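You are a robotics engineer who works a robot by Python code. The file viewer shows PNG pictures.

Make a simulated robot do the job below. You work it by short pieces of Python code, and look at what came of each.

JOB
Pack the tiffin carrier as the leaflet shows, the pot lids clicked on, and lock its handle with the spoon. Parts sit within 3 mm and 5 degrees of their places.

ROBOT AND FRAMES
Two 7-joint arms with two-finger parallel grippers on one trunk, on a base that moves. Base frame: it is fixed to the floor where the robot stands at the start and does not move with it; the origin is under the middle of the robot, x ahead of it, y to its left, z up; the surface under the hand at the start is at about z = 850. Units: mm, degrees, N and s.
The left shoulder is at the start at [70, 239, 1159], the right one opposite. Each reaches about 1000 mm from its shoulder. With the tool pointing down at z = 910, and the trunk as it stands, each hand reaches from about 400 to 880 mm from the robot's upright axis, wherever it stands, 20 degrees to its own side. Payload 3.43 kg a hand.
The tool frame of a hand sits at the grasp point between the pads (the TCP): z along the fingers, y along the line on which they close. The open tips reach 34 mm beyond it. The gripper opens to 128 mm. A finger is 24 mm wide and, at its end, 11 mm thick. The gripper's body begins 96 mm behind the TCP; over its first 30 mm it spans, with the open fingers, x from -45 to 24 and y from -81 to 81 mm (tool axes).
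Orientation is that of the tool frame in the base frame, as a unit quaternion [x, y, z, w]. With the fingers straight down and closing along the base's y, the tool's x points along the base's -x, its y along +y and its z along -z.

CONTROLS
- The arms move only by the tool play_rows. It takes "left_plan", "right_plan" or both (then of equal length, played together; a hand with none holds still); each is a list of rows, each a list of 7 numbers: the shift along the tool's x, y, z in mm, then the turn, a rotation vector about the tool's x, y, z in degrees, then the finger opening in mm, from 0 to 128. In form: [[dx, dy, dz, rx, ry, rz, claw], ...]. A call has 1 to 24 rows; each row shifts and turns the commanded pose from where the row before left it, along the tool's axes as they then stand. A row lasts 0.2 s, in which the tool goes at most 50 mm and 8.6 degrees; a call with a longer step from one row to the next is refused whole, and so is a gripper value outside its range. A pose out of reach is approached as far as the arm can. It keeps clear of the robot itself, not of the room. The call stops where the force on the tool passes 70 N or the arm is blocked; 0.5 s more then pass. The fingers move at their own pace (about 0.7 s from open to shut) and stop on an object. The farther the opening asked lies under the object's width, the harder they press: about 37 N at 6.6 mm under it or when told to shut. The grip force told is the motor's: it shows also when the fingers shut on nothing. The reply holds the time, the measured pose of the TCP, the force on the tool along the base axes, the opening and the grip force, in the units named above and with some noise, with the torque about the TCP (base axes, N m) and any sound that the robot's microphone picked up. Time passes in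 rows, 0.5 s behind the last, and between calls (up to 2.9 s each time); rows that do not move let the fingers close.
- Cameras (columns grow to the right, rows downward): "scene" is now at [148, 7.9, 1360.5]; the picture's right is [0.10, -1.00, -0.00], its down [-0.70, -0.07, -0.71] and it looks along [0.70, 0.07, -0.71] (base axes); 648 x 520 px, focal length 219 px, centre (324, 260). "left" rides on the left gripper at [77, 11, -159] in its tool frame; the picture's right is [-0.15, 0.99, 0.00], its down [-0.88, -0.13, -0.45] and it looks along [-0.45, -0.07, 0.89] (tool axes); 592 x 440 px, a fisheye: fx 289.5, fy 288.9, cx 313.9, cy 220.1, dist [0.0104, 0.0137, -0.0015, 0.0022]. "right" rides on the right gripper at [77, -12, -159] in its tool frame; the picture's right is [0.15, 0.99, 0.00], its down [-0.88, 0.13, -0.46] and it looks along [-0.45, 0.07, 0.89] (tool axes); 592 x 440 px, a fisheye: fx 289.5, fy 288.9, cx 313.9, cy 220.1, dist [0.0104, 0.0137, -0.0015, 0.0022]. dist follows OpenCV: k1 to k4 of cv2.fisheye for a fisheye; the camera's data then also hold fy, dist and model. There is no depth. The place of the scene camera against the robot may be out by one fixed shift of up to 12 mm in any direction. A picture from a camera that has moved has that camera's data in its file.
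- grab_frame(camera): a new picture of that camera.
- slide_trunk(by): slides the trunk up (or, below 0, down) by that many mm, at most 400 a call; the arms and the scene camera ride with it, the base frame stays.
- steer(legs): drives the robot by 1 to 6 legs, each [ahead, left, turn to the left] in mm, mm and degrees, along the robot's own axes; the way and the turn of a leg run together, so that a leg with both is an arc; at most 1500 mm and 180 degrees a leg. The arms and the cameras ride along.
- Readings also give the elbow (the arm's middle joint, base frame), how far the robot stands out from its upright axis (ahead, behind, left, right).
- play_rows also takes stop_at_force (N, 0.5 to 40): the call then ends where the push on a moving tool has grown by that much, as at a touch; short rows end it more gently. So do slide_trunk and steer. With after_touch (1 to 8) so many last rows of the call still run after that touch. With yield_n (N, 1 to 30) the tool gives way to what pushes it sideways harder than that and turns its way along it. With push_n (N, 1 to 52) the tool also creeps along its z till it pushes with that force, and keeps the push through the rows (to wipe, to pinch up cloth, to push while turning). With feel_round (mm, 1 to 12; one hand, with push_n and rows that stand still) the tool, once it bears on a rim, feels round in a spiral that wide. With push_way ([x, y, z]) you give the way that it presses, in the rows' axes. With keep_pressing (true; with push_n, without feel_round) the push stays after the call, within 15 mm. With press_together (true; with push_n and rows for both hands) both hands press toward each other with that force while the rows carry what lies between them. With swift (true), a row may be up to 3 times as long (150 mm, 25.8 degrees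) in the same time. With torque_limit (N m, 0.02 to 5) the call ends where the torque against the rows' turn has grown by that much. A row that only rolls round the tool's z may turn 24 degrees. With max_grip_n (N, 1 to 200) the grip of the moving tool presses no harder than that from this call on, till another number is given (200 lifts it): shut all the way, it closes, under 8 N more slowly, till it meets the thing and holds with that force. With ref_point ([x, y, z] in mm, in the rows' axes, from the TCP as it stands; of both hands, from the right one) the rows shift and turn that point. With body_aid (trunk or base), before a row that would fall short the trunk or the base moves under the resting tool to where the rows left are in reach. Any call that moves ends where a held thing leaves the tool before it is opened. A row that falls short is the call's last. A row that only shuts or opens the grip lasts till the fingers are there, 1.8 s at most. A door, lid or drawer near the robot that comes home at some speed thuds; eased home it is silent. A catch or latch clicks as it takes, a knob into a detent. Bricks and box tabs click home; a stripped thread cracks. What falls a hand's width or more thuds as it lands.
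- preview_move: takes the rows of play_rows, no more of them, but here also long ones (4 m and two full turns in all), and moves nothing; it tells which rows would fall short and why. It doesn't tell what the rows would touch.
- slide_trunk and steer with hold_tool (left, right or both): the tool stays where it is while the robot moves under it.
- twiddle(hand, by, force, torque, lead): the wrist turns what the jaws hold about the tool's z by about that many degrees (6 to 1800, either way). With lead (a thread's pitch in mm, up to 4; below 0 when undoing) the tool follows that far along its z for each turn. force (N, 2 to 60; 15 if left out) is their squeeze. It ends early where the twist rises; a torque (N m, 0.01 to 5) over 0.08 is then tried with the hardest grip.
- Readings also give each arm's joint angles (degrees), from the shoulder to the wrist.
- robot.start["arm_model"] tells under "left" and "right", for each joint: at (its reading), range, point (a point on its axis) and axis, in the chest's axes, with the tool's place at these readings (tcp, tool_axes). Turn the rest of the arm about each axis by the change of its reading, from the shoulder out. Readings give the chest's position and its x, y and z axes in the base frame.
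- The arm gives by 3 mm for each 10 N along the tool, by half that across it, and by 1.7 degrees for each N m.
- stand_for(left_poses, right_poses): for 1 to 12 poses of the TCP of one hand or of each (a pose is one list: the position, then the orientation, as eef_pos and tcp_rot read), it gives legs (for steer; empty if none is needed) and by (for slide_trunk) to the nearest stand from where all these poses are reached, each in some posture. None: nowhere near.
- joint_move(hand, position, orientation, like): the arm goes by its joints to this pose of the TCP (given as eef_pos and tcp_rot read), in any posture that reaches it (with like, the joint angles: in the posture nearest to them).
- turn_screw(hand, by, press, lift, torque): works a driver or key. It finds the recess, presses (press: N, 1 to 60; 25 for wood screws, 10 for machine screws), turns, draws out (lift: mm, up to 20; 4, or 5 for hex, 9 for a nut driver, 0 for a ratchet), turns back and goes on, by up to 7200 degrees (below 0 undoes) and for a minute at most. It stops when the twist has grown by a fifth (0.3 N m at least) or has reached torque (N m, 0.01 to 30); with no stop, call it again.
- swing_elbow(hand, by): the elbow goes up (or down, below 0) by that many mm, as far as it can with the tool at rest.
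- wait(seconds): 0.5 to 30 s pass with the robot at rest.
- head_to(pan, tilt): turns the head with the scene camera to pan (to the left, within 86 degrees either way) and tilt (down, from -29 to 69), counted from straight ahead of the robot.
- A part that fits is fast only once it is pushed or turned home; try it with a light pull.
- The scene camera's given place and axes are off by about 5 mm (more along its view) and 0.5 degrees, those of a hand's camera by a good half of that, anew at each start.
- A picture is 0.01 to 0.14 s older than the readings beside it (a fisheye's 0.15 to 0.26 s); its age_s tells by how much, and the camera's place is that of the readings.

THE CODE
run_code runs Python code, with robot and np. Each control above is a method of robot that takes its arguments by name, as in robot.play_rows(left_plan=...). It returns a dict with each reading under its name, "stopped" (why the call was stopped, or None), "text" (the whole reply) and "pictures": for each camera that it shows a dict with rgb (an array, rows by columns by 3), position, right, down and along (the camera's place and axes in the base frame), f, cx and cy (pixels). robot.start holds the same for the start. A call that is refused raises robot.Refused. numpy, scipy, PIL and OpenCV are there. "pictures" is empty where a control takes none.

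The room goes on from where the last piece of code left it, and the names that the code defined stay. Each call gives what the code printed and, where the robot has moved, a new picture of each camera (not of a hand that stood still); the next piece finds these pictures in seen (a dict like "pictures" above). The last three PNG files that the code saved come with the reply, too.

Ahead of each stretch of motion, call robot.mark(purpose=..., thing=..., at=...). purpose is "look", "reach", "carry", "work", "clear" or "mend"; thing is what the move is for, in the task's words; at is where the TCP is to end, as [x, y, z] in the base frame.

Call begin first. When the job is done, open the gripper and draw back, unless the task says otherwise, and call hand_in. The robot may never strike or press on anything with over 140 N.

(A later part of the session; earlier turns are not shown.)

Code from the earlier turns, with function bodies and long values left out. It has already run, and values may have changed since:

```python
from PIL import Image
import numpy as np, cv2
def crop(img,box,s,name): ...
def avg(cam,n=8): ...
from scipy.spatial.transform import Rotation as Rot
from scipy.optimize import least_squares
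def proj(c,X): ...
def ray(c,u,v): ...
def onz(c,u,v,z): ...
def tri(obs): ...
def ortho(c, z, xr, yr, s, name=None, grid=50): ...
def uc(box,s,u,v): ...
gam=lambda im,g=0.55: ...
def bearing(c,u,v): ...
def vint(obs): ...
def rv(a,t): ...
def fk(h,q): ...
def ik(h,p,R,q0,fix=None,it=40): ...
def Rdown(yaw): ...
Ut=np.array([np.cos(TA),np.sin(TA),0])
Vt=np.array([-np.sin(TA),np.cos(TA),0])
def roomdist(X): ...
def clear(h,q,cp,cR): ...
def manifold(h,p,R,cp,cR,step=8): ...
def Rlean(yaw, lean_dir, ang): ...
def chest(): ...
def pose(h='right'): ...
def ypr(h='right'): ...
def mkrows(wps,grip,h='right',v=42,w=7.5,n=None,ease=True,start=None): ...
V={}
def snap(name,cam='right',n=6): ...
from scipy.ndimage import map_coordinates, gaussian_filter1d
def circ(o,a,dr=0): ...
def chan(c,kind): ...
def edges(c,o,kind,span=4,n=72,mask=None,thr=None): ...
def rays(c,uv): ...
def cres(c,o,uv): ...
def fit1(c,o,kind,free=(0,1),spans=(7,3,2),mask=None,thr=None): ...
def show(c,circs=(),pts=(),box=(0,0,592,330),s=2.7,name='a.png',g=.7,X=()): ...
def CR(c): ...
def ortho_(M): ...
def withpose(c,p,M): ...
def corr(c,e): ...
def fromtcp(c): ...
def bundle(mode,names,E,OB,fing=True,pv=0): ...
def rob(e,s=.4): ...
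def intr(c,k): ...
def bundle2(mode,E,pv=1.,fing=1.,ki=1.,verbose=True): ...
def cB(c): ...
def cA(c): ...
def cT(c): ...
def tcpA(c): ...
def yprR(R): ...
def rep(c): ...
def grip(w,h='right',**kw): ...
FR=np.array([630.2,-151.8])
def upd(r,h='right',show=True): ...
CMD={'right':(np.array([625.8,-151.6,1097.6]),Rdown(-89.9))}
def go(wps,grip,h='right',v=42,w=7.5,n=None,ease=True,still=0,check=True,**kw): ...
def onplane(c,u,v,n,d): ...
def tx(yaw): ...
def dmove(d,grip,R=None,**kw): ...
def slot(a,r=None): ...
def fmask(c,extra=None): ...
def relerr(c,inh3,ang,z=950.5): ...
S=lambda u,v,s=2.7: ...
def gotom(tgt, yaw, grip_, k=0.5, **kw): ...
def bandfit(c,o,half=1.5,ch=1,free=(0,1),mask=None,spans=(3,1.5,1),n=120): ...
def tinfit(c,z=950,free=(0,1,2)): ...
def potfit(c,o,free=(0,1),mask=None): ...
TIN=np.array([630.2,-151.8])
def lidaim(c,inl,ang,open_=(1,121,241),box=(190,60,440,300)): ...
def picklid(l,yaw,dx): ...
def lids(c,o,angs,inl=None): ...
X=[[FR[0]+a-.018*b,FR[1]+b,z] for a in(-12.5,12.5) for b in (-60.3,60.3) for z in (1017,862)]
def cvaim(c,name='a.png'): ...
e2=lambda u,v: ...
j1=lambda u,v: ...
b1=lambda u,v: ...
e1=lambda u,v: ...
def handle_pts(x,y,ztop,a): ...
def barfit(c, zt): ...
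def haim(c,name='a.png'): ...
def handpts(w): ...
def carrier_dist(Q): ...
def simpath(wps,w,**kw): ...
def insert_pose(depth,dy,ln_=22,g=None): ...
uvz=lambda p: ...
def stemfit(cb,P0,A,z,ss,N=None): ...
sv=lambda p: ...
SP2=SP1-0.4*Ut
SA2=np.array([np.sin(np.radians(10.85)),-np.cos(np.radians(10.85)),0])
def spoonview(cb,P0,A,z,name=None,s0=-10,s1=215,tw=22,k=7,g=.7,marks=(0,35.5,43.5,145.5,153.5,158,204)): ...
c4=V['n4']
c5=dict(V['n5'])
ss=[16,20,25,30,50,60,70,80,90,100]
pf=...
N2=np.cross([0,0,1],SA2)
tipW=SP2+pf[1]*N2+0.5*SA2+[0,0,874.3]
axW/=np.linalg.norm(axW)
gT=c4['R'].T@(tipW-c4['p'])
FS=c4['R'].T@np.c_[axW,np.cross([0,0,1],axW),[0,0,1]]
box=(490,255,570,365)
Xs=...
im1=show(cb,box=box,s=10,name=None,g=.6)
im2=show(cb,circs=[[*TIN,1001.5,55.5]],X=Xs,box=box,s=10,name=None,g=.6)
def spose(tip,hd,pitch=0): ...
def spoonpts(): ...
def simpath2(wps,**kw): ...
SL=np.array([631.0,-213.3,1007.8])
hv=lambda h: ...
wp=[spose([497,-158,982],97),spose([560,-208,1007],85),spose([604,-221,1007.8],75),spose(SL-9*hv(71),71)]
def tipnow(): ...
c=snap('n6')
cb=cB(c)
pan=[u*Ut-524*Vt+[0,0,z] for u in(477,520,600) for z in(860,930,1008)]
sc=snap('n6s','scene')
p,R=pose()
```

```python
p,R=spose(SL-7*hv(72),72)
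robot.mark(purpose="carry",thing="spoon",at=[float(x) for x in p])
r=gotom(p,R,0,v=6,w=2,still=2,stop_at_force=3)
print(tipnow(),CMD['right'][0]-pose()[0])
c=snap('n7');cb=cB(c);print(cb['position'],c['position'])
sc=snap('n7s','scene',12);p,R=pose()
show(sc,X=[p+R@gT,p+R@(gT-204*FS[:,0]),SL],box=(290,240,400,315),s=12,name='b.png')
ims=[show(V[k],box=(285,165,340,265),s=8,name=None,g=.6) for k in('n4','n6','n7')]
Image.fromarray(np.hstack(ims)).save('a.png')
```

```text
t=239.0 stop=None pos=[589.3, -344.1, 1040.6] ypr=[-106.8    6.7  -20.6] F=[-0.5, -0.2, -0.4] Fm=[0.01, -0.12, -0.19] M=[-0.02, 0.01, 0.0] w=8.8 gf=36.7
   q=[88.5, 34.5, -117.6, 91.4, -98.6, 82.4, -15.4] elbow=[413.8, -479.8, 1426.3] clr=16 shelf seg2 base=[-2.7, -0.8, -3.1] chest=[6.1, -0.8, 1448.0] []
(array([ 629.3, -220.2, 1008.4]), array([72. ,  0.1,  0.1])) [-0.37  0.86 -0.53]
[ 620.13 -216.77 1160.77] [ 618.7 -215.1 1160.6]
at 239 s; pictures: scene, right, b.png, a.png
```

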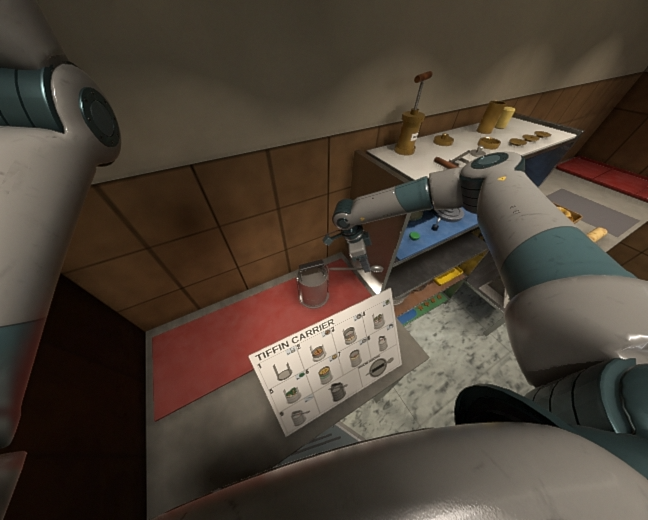

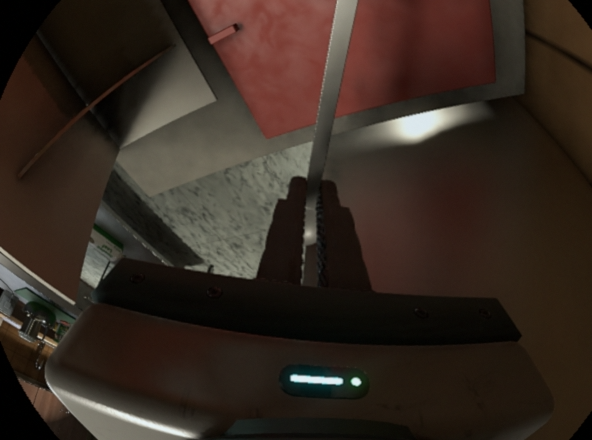

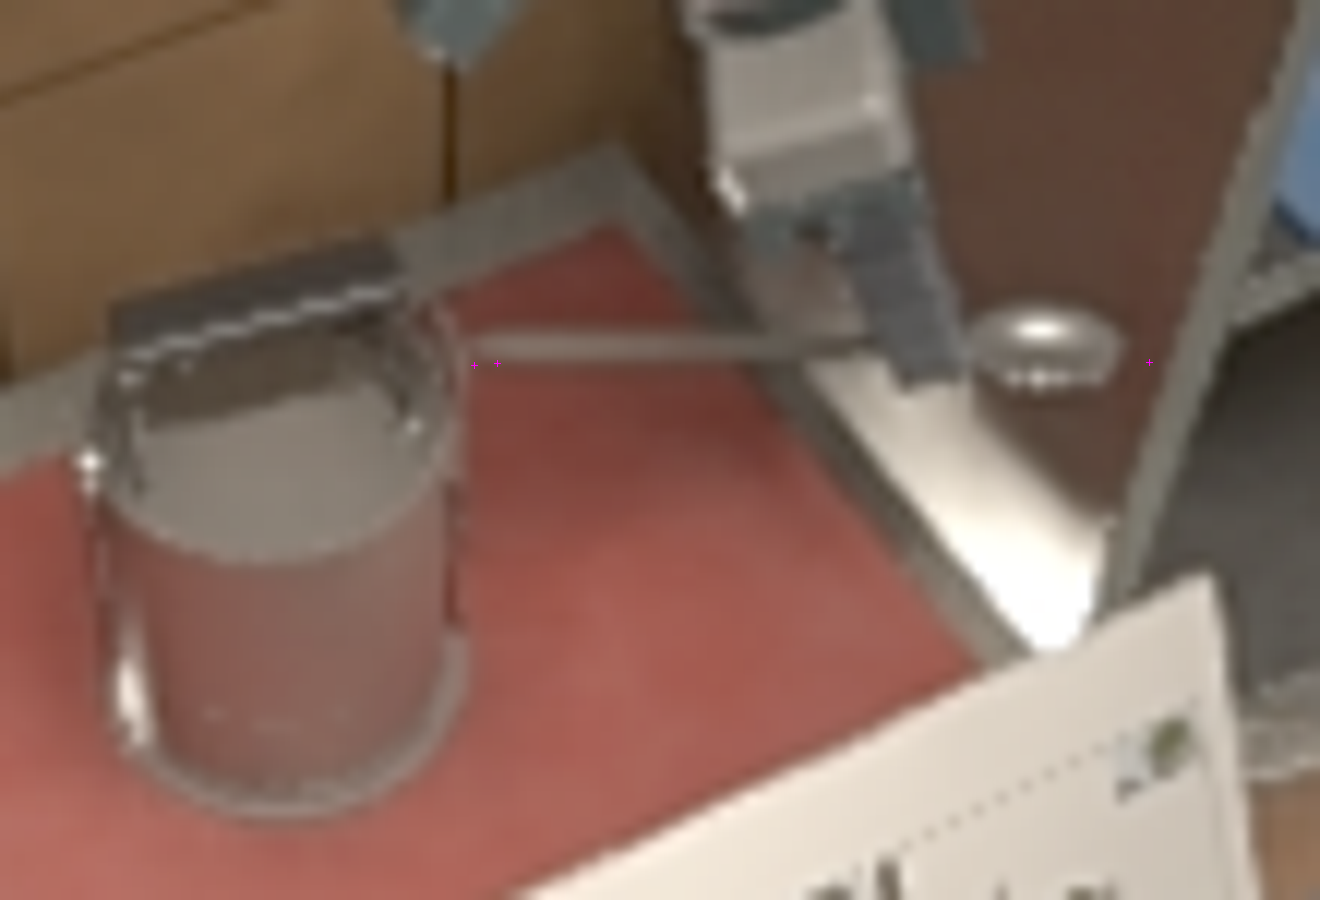

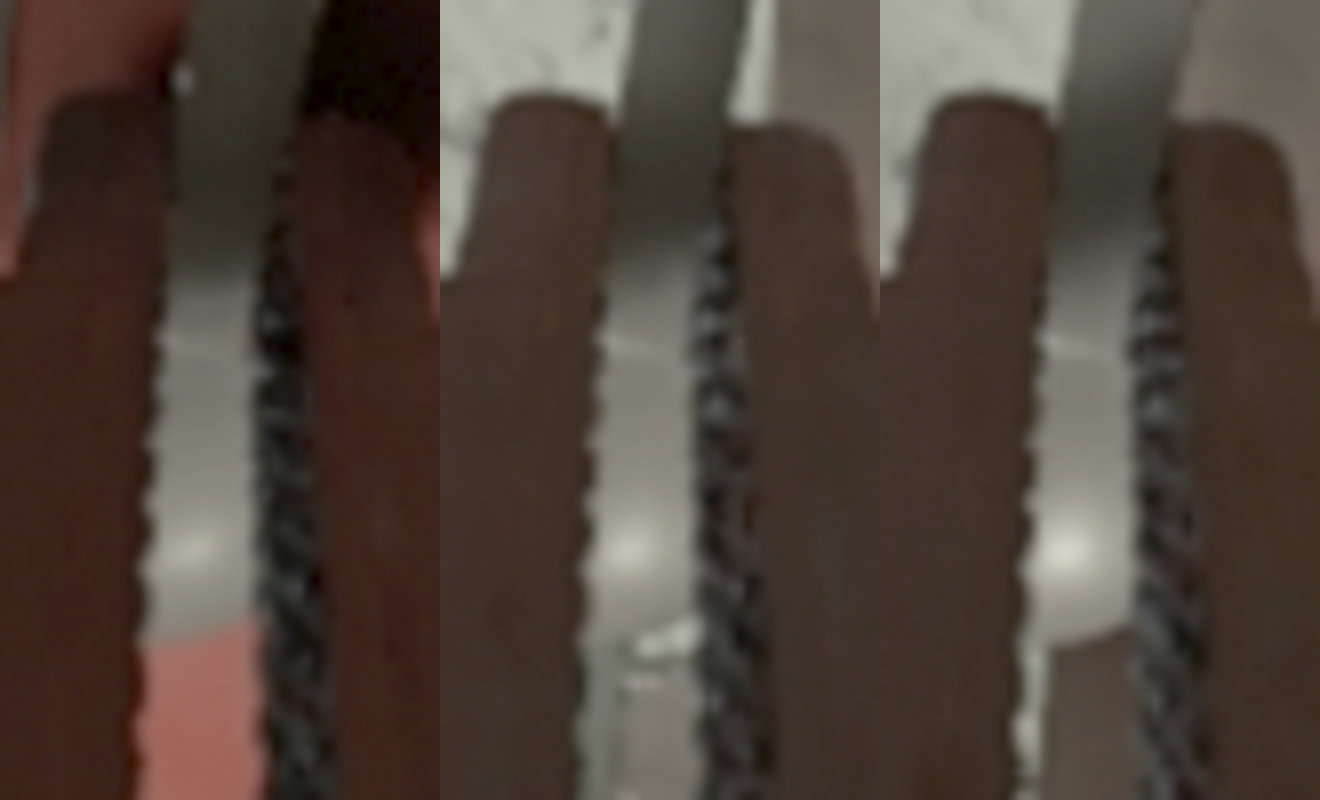

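```python
sc=dict(V['n7s']);p,R=pose()
def prof(c,P,ch=1,rng=4):
    uv=proj(c,P);t=np.arange(-rng-1,rng-1,.05);im=c['rgb'][...,ch].astype(float)
    return t,np.mean([map_coordinates(im,[v+t,np.full_like(t,u)],order=3) for u,v in uv],0)
sc['cx']=sc['cx']-2.2
for s0,s1 in((10,40),(40,70),(70,90)):
    t,pr=prof(sc,np.array([p+R@(gT-s*FS[:,0]) for s in np.arange(s0,s1,1.)]));print('stem',s0,t[pr.argmax()])
hb=np.array([[630.2-12-0.018*y,-151.8+y,1057] for y in np.arange(-35,35,1.)]);t,pr=prof(sc,hb);print('handle near top edge',t[pr.argmax()])
hb=np.array([[630.2+12-0.018*y,-151.8+y,1057] for y in np.arange(-30,35,1.)]);t,pr=prof(sc,hb,2,3);print('handle far top edge',t[np.gradient(pr).argmax()])
a=np.radians(np.arange(140,190,1.));t,pr=prof(sc,circ([*TIN,1001.5,55.0],a));print('cover rim',t[np.gradient(pr).argmin()])
t,pr=prof(sc,circ([*FR[:2],863,63.8],a));print('base',t[np.gradient(pr).argmin()])
sc['cy']=sc['cy']-1.2
show(sc,X=[p+R@gT,p+R@(gT-204*FS[:,0]),SL]+[[630.2+dx-0.018*y,-151.8+y,1057] for dx in(-12,12) for y in(-44,44)],circs=[[*TIN,1001.5,55.5],[*FR[:2],863,63.8]],box=(290,240,400,315),s=12,name='b.png')
# bowl edge in the hand picture, in linear light
for k in('n3','n4','n5','n7'):
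    im=(V[k]['rgb'].astype(float)/255)**2.2
    t=np.arange(238,252,.05);out=[]
    for u in(309,311,313):
        pr=map_coordinates(im[...,1],[t,np.full_like(t,u)],order=3);out.append(round(t[np.gradient(pr).argmin()],2))
    print(k,out)
```

```text
stem 10 -1.4000000000000128
stem 40 -1.4000000000000128
stem 70 -1.4000000000000128
handle near top edge -1.8000000000000114
handle far top edge 1.9499999999999789
cover rim -1.0000000000000142
base -1.5000000000000124
n3 [np.float64(243.45), np.float64(242.55), np.float64(243.0)]
n4 [np.float64(243.65), np.float64(243.15), np.float64(242.2)]
n5 [np.float64(251.5), np.float64(251.55), np.float64(251.55)]
n7 [np.float64(243.9), np.float64(243.55), np.float64(242.6)]
at 239 s; pictures: b.png
```

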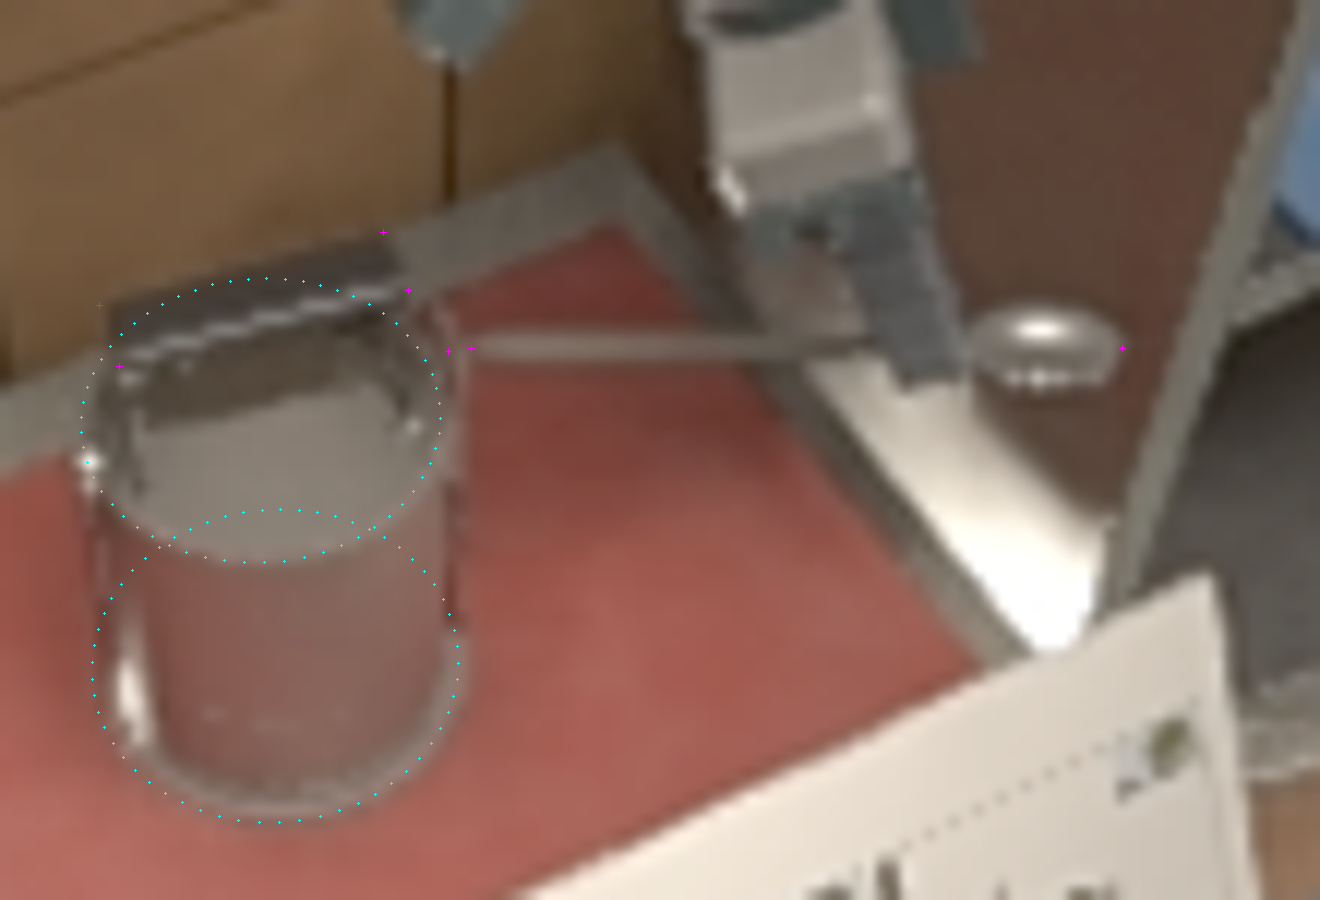

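```python
off=0.5*(CMD['right'][0]-pose()[0]);off[2]=-0.3
def wpo(dep,h,off,pitch=0):
    p,R=spose(SL+dep*hv(h),h,pitch);return p+off,R
robot.mark(purpose="carry",thing="spoon",at=[float(x) for x in wpo(122,91,off)[0]])
r=go([wpo(5,75,off),wpo(12,82,off),wpo(21,88,off),wpo(34,91,off)],0,v=3.5,w=1.8,still=2,stop_at_force=2)
print(tipnow(),CMD['right'][0]-pose()[0])
c=snap('n8');cb=cB(c);print(cb['position'],c['position'])
XS=[[630.7+dx,y,z] for dx in(-12.5,12.5) for y in(-213.3,-210.8) for z in(1019,)]
show(cb,X=XS,circs=[[*TIN,1001.5,55.5]],box=(220,0,470,270),s=4.5,name='a.png')
sc=snap('n8s','scene',8);show(sc,box=(290,240,400,315),s=10,name='b.png')
```

```text
t=243.2 stop=None pos=[633.4, -310.2, 1039.7] ypr=[-89.5   0.2 -21.4] F=[0.3, -0.2, -0.6] Fm=[-0.02, -0.29, -0.37] M=[-0.05, 0.03, -0.02] w=8.8 gf=36.8
   q=[88.5, 29.2, -117.6, 87.7, -102.4, 79.9, -30.7] elbow=[433.3, -449.7, 1422.7] clr=27 shelf seg1 base=[-2.6, -0.8, -3.1] chest=[6.3, -0.6, 1448.0] []
(array([ 632.1, -179.9, 1008.1]), array([90.4,  0.4,  0.3])) [-0.54  0.93  0.22]
[ 622.84 -180.26 1160.56] [ 621.7 -178.7 1160.2]
at 243 s; pictures: scene, right, a.png, b.png
```

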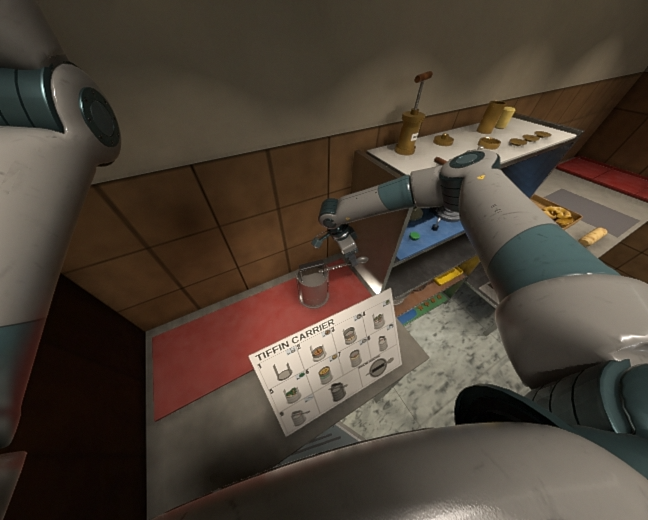

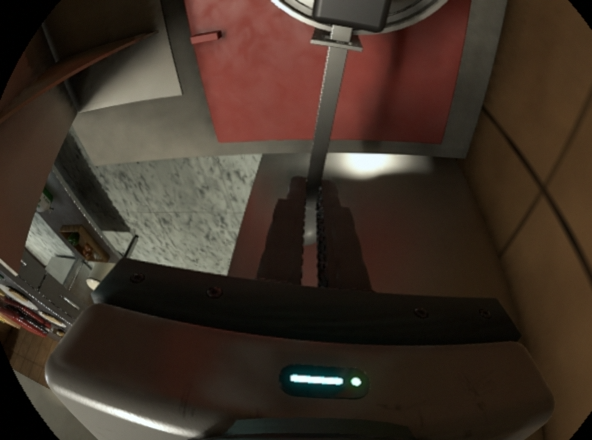

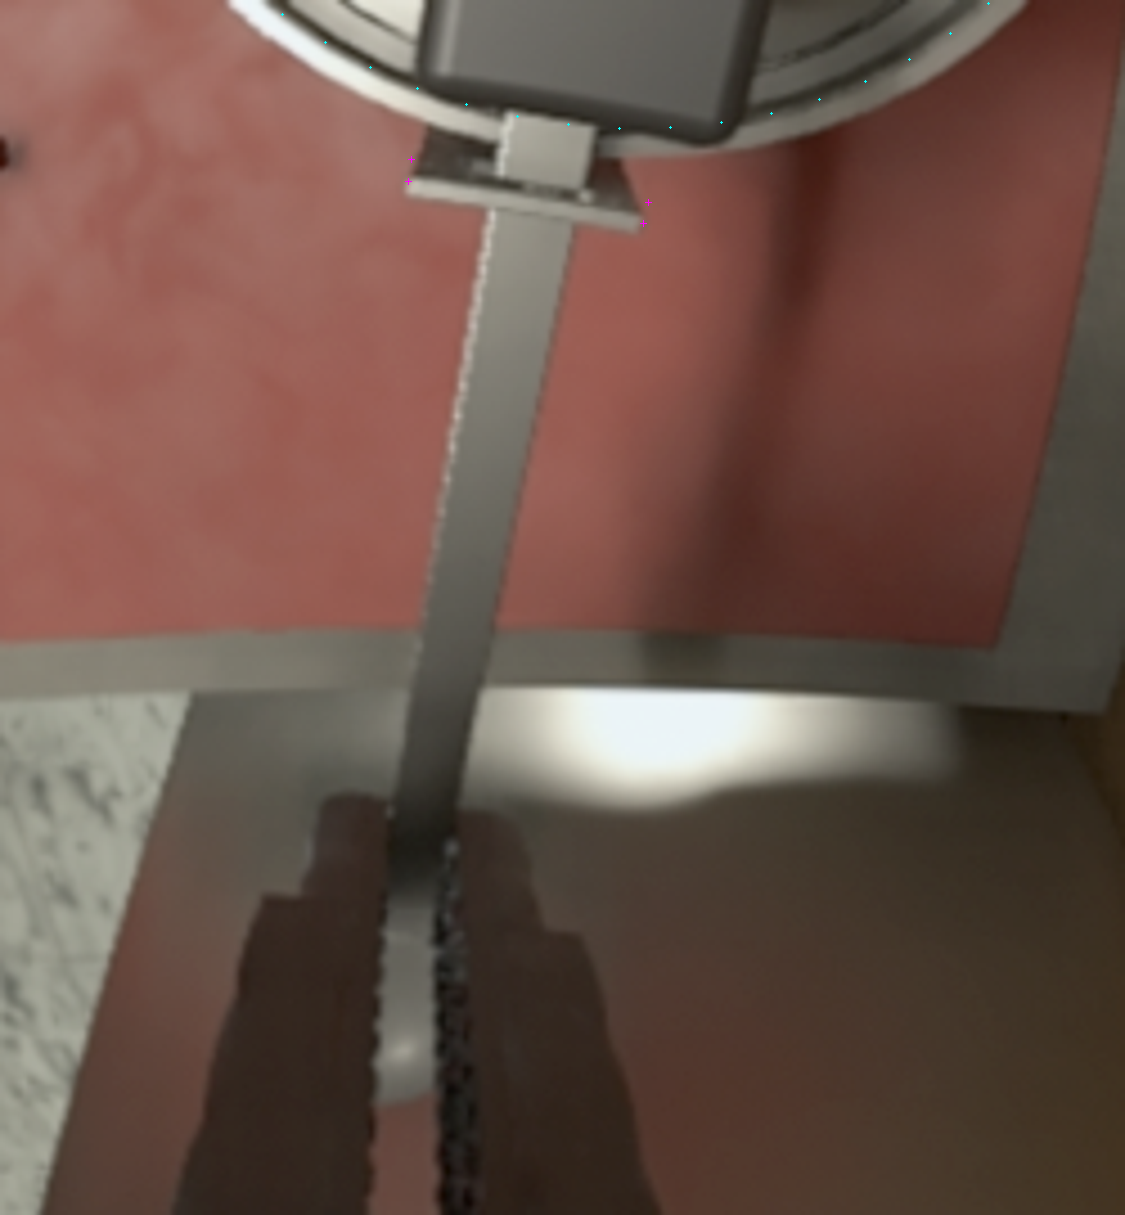

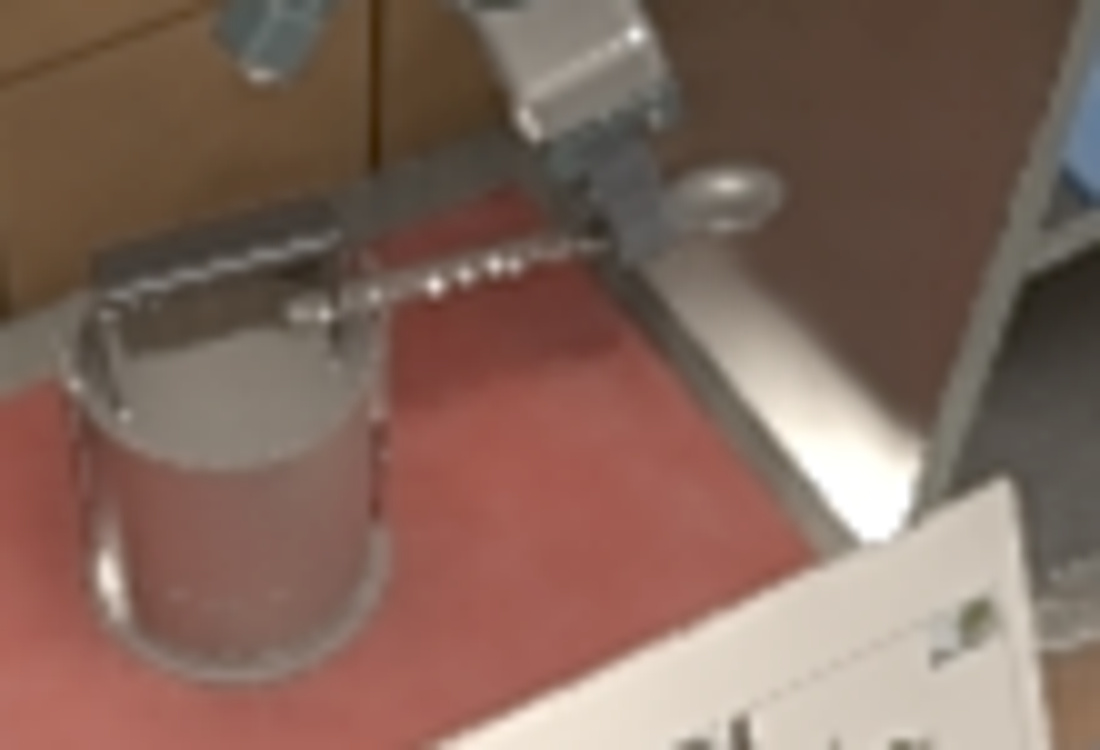

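```python
bx=(220,0,470,270)
a,b=[onz(cb,*uc(bx,4.5,*q),1019) for q in[(406,194),(639,232)]];print(a,b,(a+b)/2)
SLm=(a+b)/2;SLm[2]=1007.8
SL2=np.array([0.5*(SLm[0]+630.7),0.5*(SLm[1]-213.3),1007.8]);print(SL2)
off=0.5*(CMD['right'][0]-pose()[0])
SL=SL2
r=go([wpo(50,91,off),wpo(111,91,off)],0,v=5,w=1.8,still=2,stop_at_force=2)
print(tipnow(),CMD['right'][0]-pose()[0])
c=snap('n9');cb=cB(c);print(cb['position'],c['position'])
XS=[[x0+dx,y,z] for dx in(-12.5,12.5) for x0,y in((630.7,-213.3),(629,-90.4)) for z in(1019,)]
show(cb,X=XS,circs=[[*TIN,1001.5,55.5]],box=(200,0,470,270),s=4.5,name='a.png')
sc=snap('n9s','scene',8);show(sc,box=(280,240,390,315),s=10,name='b.png')
```

```text
[ 618.2  -214.73 1019.  ] [ 643.02 -214.39 1019.  ] [ 630.61 -214.56 1019.  ]
[ 630.65 -213.93 1007.8 ]
t=247.0 stop=None pos=[630.3, -232.8, 1039.5] ypr=[-89.   -0.2 -21.9] F=[-0.5, -0.3, -0.7] Fm=[0.19, 0.12, -0.06] M=[-0.02, -0.02, 0.06] w=8.8 gf=37.2
   q=[87.8, 21.1, -116.7, 86.5, -100.8, 82.1, -25.0] elbow=[458.0, -393.6, 1420.1] clr=63 shelf seg1 base=[-2.6, -0.8, -3.1] chest=[7.6, -1.6, 1449.2] []
(array([ 627.7, -102.8, 1006.8]), array([91. , -0.1,  0.1])) [0.46 0.18 0.68]
[ 617.88 -101.96 1159.2 ] [ 617.2  -99.7 1160.3]
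at 247 s; pictures: scene, right, a.png, b.png
```

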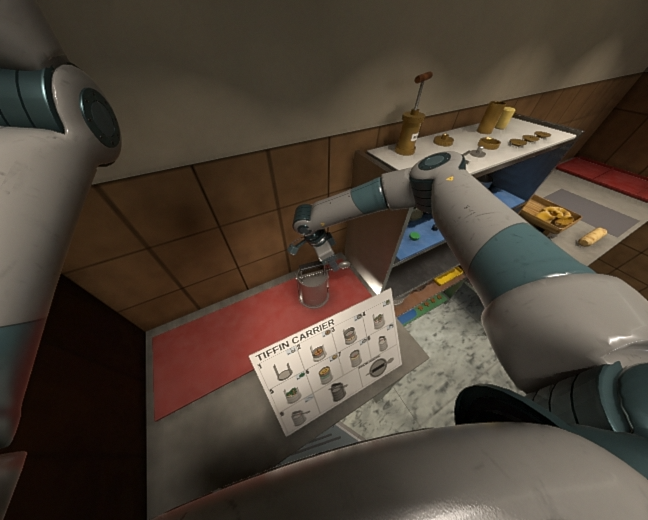

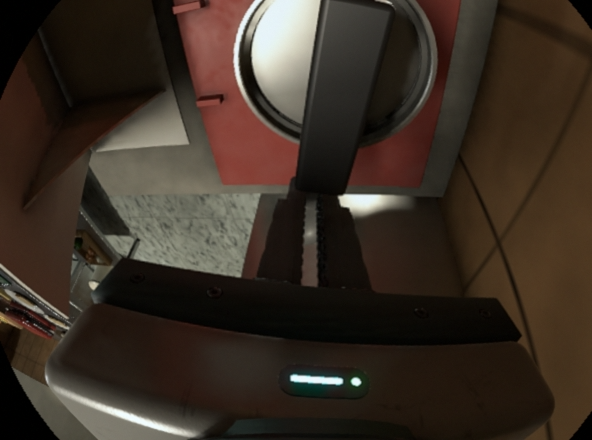

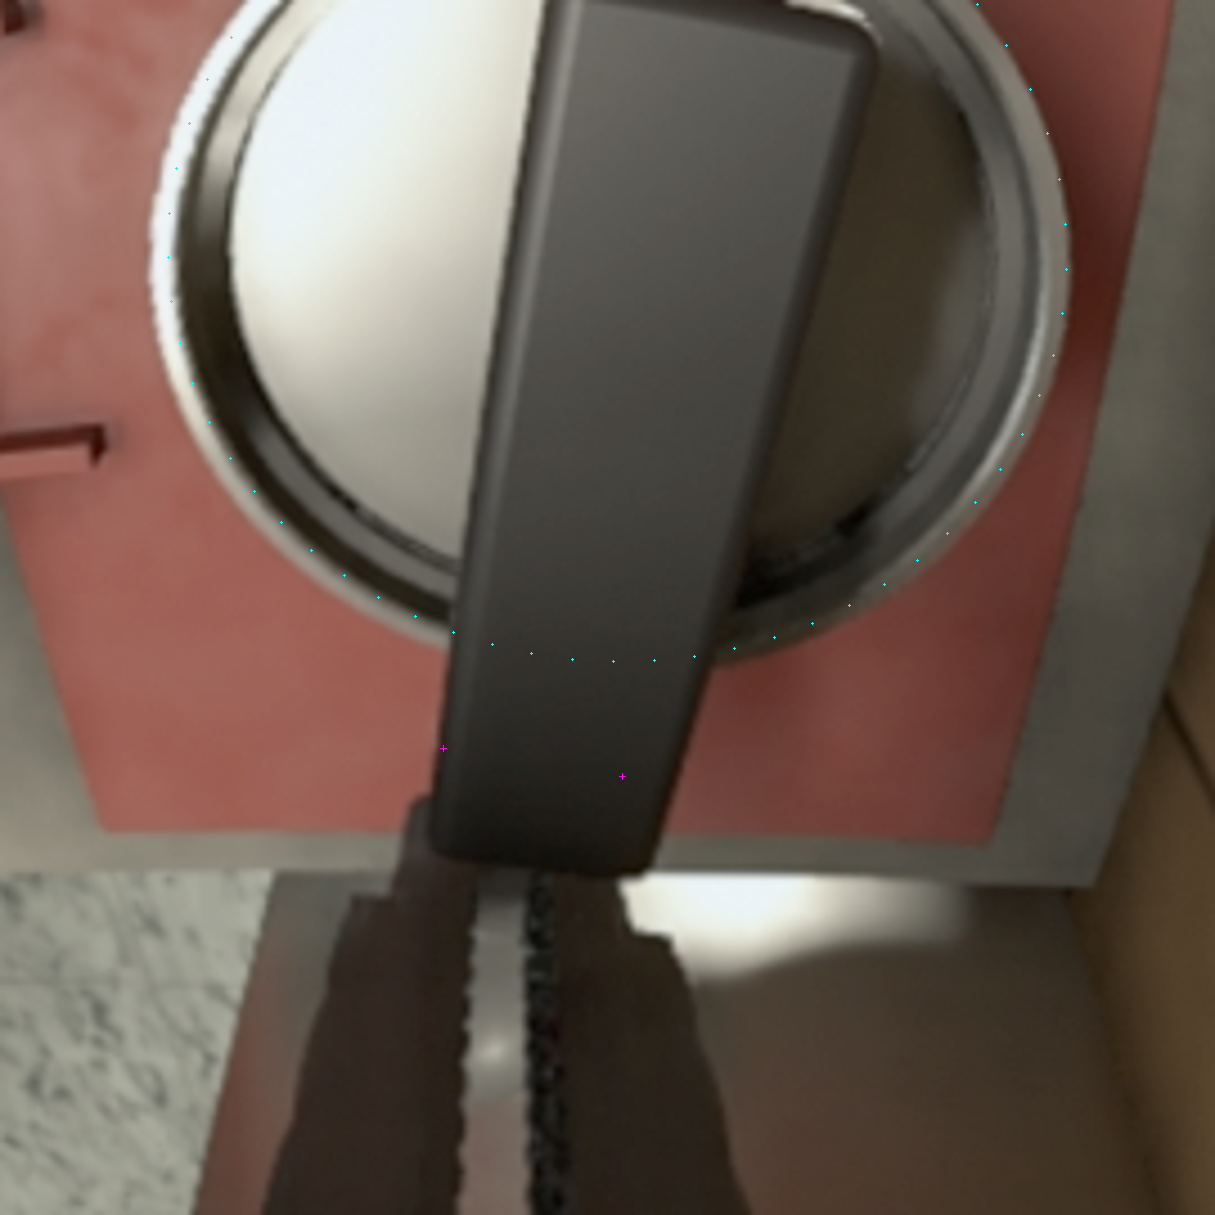

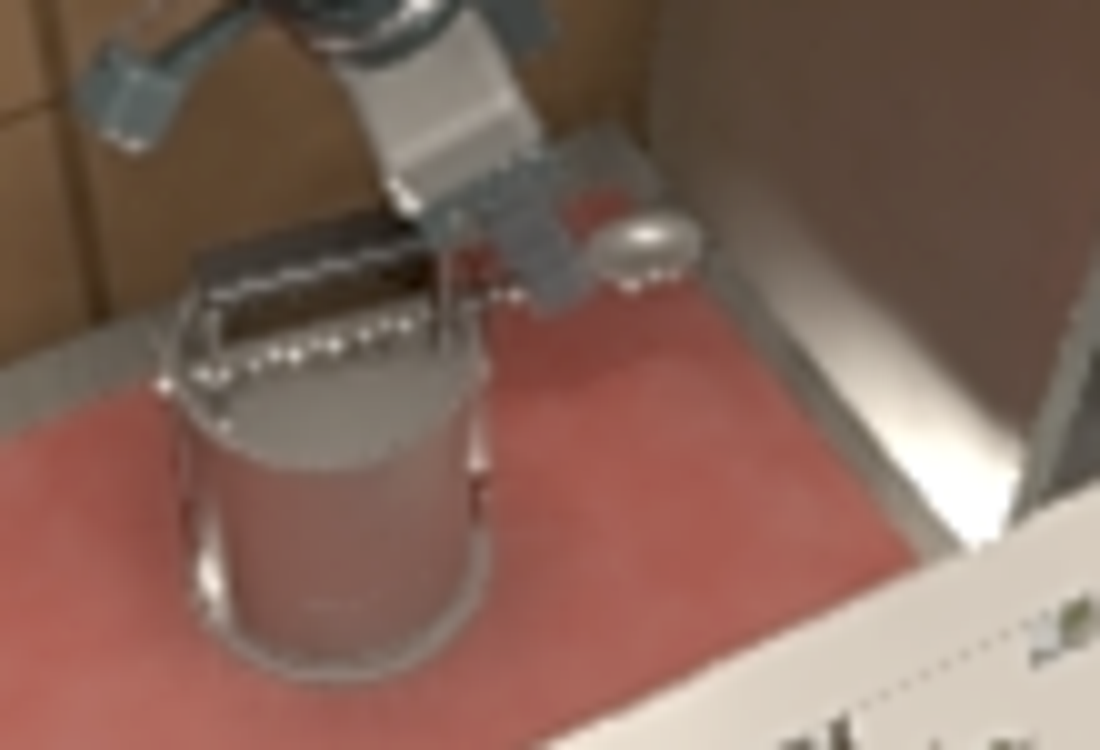

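```python
c=V['n9'];cb=cB(c);p,R=pose()
def rimouter(cb,angs,z=1000.5,c0=None):
    c0=np.array(TIN if c0 is None else c0);im=cb['rgb'].astype(float);red=(im[...,0]-im[...,1])/(im.sum(2)+30);P=[]
    rr=np.arange(51,63,.1)
    for a in np.radians(angs):
        Q=np.c_[c0[0]+rr*np.cos(a),c0[1]+rr*np.sin(a),np.full(len(rr),z)];uv=proj(cb,Q)
        if uv[:,1].min()<1: continue
        pr=gaussian_filter1d(map_coordinates(im[...,0]-im[...,1],[uv[:,1],uv[:,0]],order=3),3,order=1);P.append(Q[pr.argmax(),:2])
    P=np.array(P);f=least_squares(lambda x:np.linalg.norm(P-x[:2],axis=1)-x[2],[*c0,57],loss='soft_l1',f_scale=.3)
    return f.x,np.std(f.fun)
ro=rimouter(cb,list(range(150,245,3))+list(range(-70,35,3)));print(ro,TIN)
bx=(200,0,470,270)
print('handle',[onz(cb,*uc(bx,4.5,*q),1056) for q in[(450,858),(630,876),(650,2),(850,30),(452,620),(722,620),(535,80),(872,80)]])
def gap(P): # horizontal room along the spoon from the fingers' front face to a point
    q=R.T@(np.array(P)-p);return (q[0]-12)/FS[0,0],q[2]
print(gap([630.7,ro[0][1]-61.5,1019]),gap([630.7,ro[0][1]-44.5,1056]))
print('depth',(p+R@gT)[1]-(ro[0][1]-61.5))
```

```text
(array([ 629.68, -153.84,   57.41]), np.float64(0.4313194012774567)) [ 630.2 -151.8]
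handle [array([ 620.69, -198.86, 1056.  ]), array([ 640.33, -197.48, 1056.  ]), array([ 623.69, -110.94, 1056.  ]), array([ 638.25, -109.57, 1056.  ]), array([ 617.1 , -168.55, 1056.  ]), array([ 641.6 , -163.54, 1056.  ]), array([ 616.59, -118.49, 1056.  ]), array([ 640.83, -112.91, 1056.  ])]
(np.float64(12.737208607443675), np.float64(12.527318044877294)) (np.float64(14.892859317960687), np.float64(-28.141651668589517))
depth 112.5681949142944
at 247 s; pictures: none, as the robot has not moved
```

```python
p0=CMD['right'][0].copy()
r=go([(p0+10.8*hv(91)+[0.3,0,0],None),(p0+11*hv(91)+[0.3,0,-1.8],None)],0,v=2.2,still=2,stop_at_force=2)
print(tipnow(),CMD['right'][0]-pose()[0])
c=snap('n10');cb=cB(c);p,R=pose();print(cb['position'],c['position'])
ro=rimouter(cb,list(range(140,245,3))+list(range(-70,45,3)));print(ro)
print(gap([630.7,ro[0][1]-61.5,1019]),'tip past centre',(p+R@gT)[:2]-ro[0][:2])
show(cb,X=XS,circs=[[*TIN,1001.5,55.5]],box=(200,0,470,270),s=4,name='a.png')
sc=snap('n10s','scene',8);show(sc,box=(280,240,390,315),s=10,name='b.png')
```

```text
t=249.4 stop=None pos=[628.5, -222.2, 1037.0] ypr=[-89.   -0.2 -21.9] F=[-0.3, 0.2, 0.3] Fm=[0.66, -0.21, -0.87] M=[-0.01, 0.0, -0.02] w=8.8 gf=37.0
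   q=[87.3, 20.0, -116.5, 85.9, -100.7, 82.2, -24.4] elbow=[460.5, -385.1, 1415.2] clr=66 shelf seg1 base=[-2.6, -0.8, -3.1] chest=[7.6, -1.6, 1449.2] []
(array([ 625.9,  -92.2, 1004.3]), array([91. , -0.1,  0.1])) [1.77 0.43 1.04]
[ 616.08  -91.36 1156.7 ] [ 617.2  -90.3 1156.4]
(array([ 628.98, -154.43,   57.35]), np.float64(0.9941923912942786))
(np.float64(0.5220238832659595), np.float64(14.378263715119228)) tip past centre [-3.05 62.26]
at 249 s; pictures: scene, right, a.png, b.png
```

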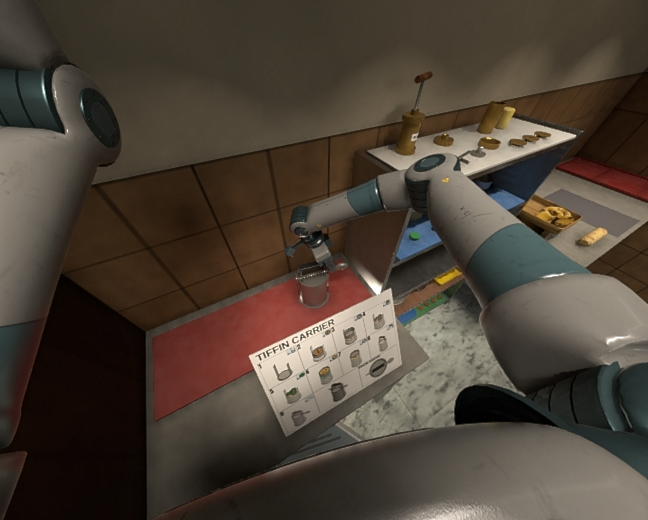

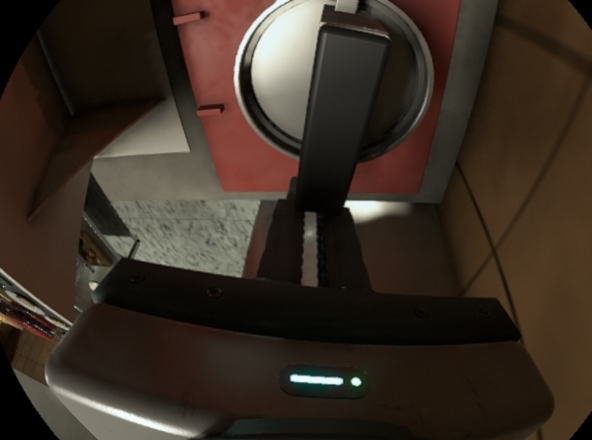

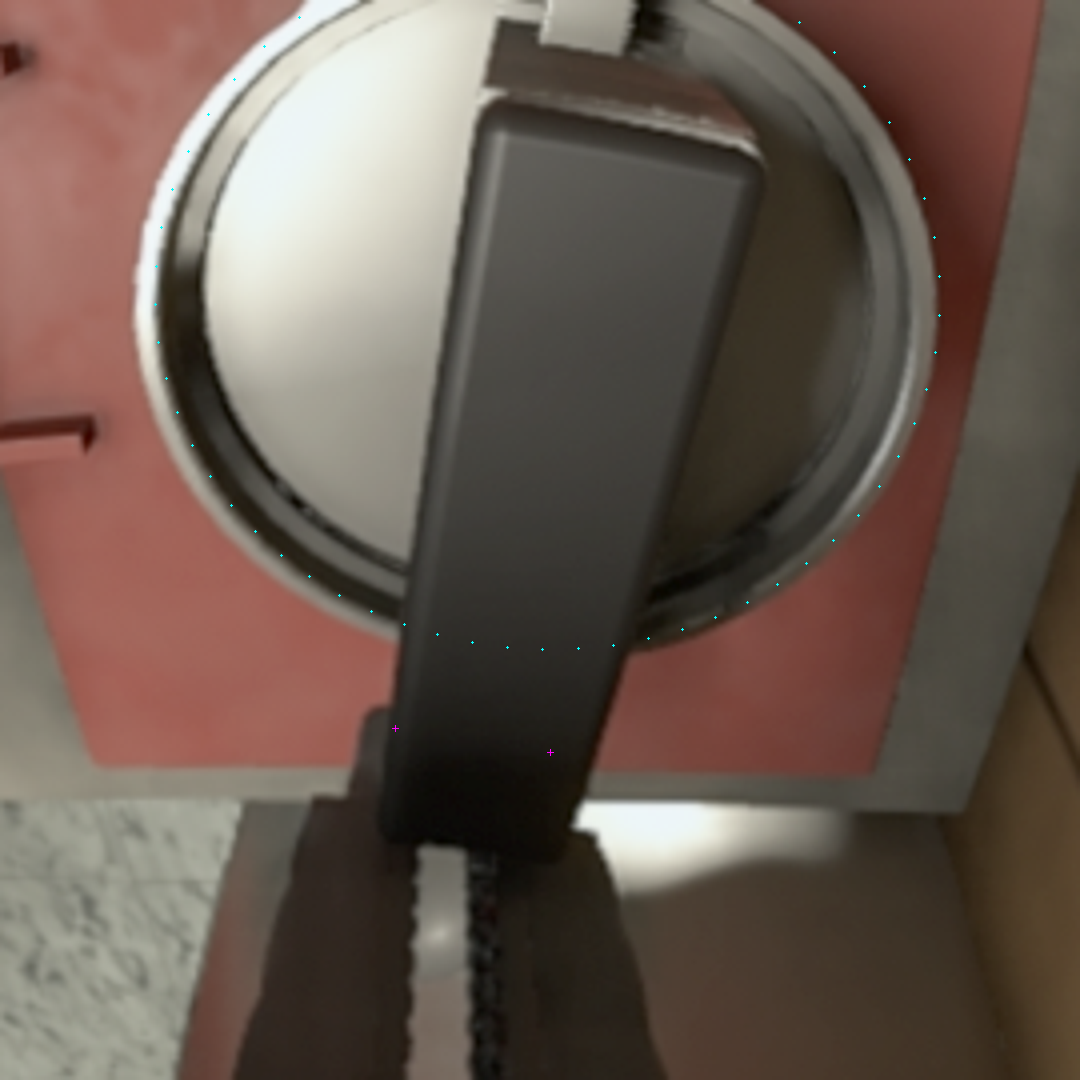

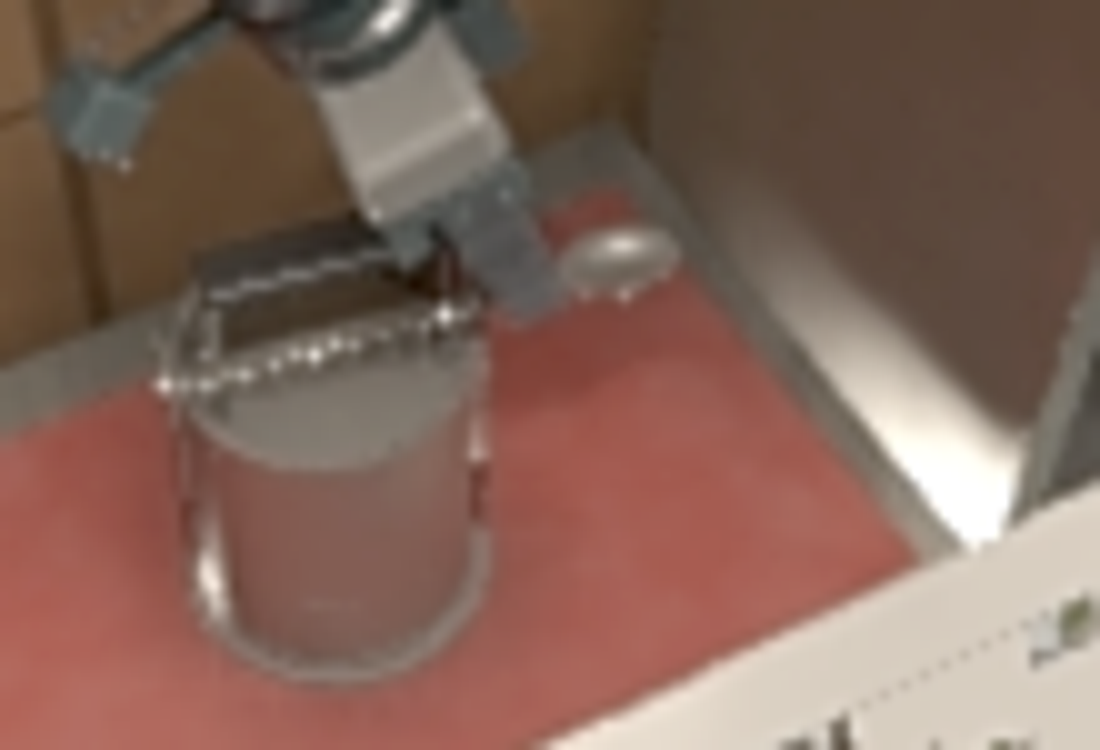

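```python
p,R=CMD['right'];bT=gT-181*FS[:,0]+2*FS[:,2];d=R@(bT-[0,0,27]);print(d)
bowlW=pose()[0]+pose()[1]@bT;print(bowlW,bowlW[:2]-ro[0][:2])
robot.mark(purpose="reach",thing="spoon",at=[float(x) for x in p+d])
grip(46)
p0=CMD['right'][0].copy()
r=go([(p0+d*[.4,.4,0],None),(p0+d,None)],46,v=12,still=2)
c=snap('n11');cb=cB(c);p,R=pose();print(cb['position'],c['position'])
ro=rimouter(cb,list(range(170,250,2))+list(range(-70,15,2)));print(ro)
show(cb,X=XS+[bowlW],circs=[[*TIN,1001.5,55.5]],box=(200,0,470,270),s=4,name='a.png')
spoonview(cb,np.array([*ro[0][:2],0])+62.7*hv(91),-hv(91),1007,'c.png',s0=90,s1=220,tw=30,k=8,marks=(158,181.5,205))
sc=snap('n11s','scene',8);show(sc,box=(280,240,390,315),s=10,name='b.png')
```

```text
[  0.58 -40.88  -5.4 ]
[ 629.17 -273.14 1006.58] [   0.2  -118.71]
t=250.0 stop=None pos=[628.9, -222.3, 1036.9] ypr=[-89.   -0.1 -21.8] F=[-0.6, -0.7, -0.3] Fm=[0.24, 0.33, 0.11] M=[0.0, -0.03, -0.03] w=46.0 gf=0.0
   q=[87.3, 20.0, -116.5, 85.8, -100.6, 82.2, -24.5] elbow=[461.6, -383.0, 1415.2] clr=66 shelf seg1 base=[-2.6, -0.8, -3.1] chest=[7.6, -1.6, 1449.2] []
t=251.5 stop=None pos=[631.2, -261.6, 1032.2] ypr=[-89.   -0.3 -21.8] F=[-0.5, 0.9, 0.1] Fm=[0.27, -0.48, -0.29] M=[0.04, -0.03, 0.01] w=46.0 gf=0.0
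   q=[87.3, 24.1, -117.2, 86.5, -102.0, 80.7, -27.2] elbow=[452.1, -410.4, 1416.7] clr=45 shelf seg1 base=[-2.6, -0.8, -3.1] chest=[7.6, -1.9, 1449.2] []
[ 618.43 -130.98 1152.11] [ 618.5 -130.3 1151.7]
(array([ 629.42, -153.31,   57.52]), np.float64(0.7847215388265892))
at 252 s; pictures: scene, right, a.png, c.png, b.png
```

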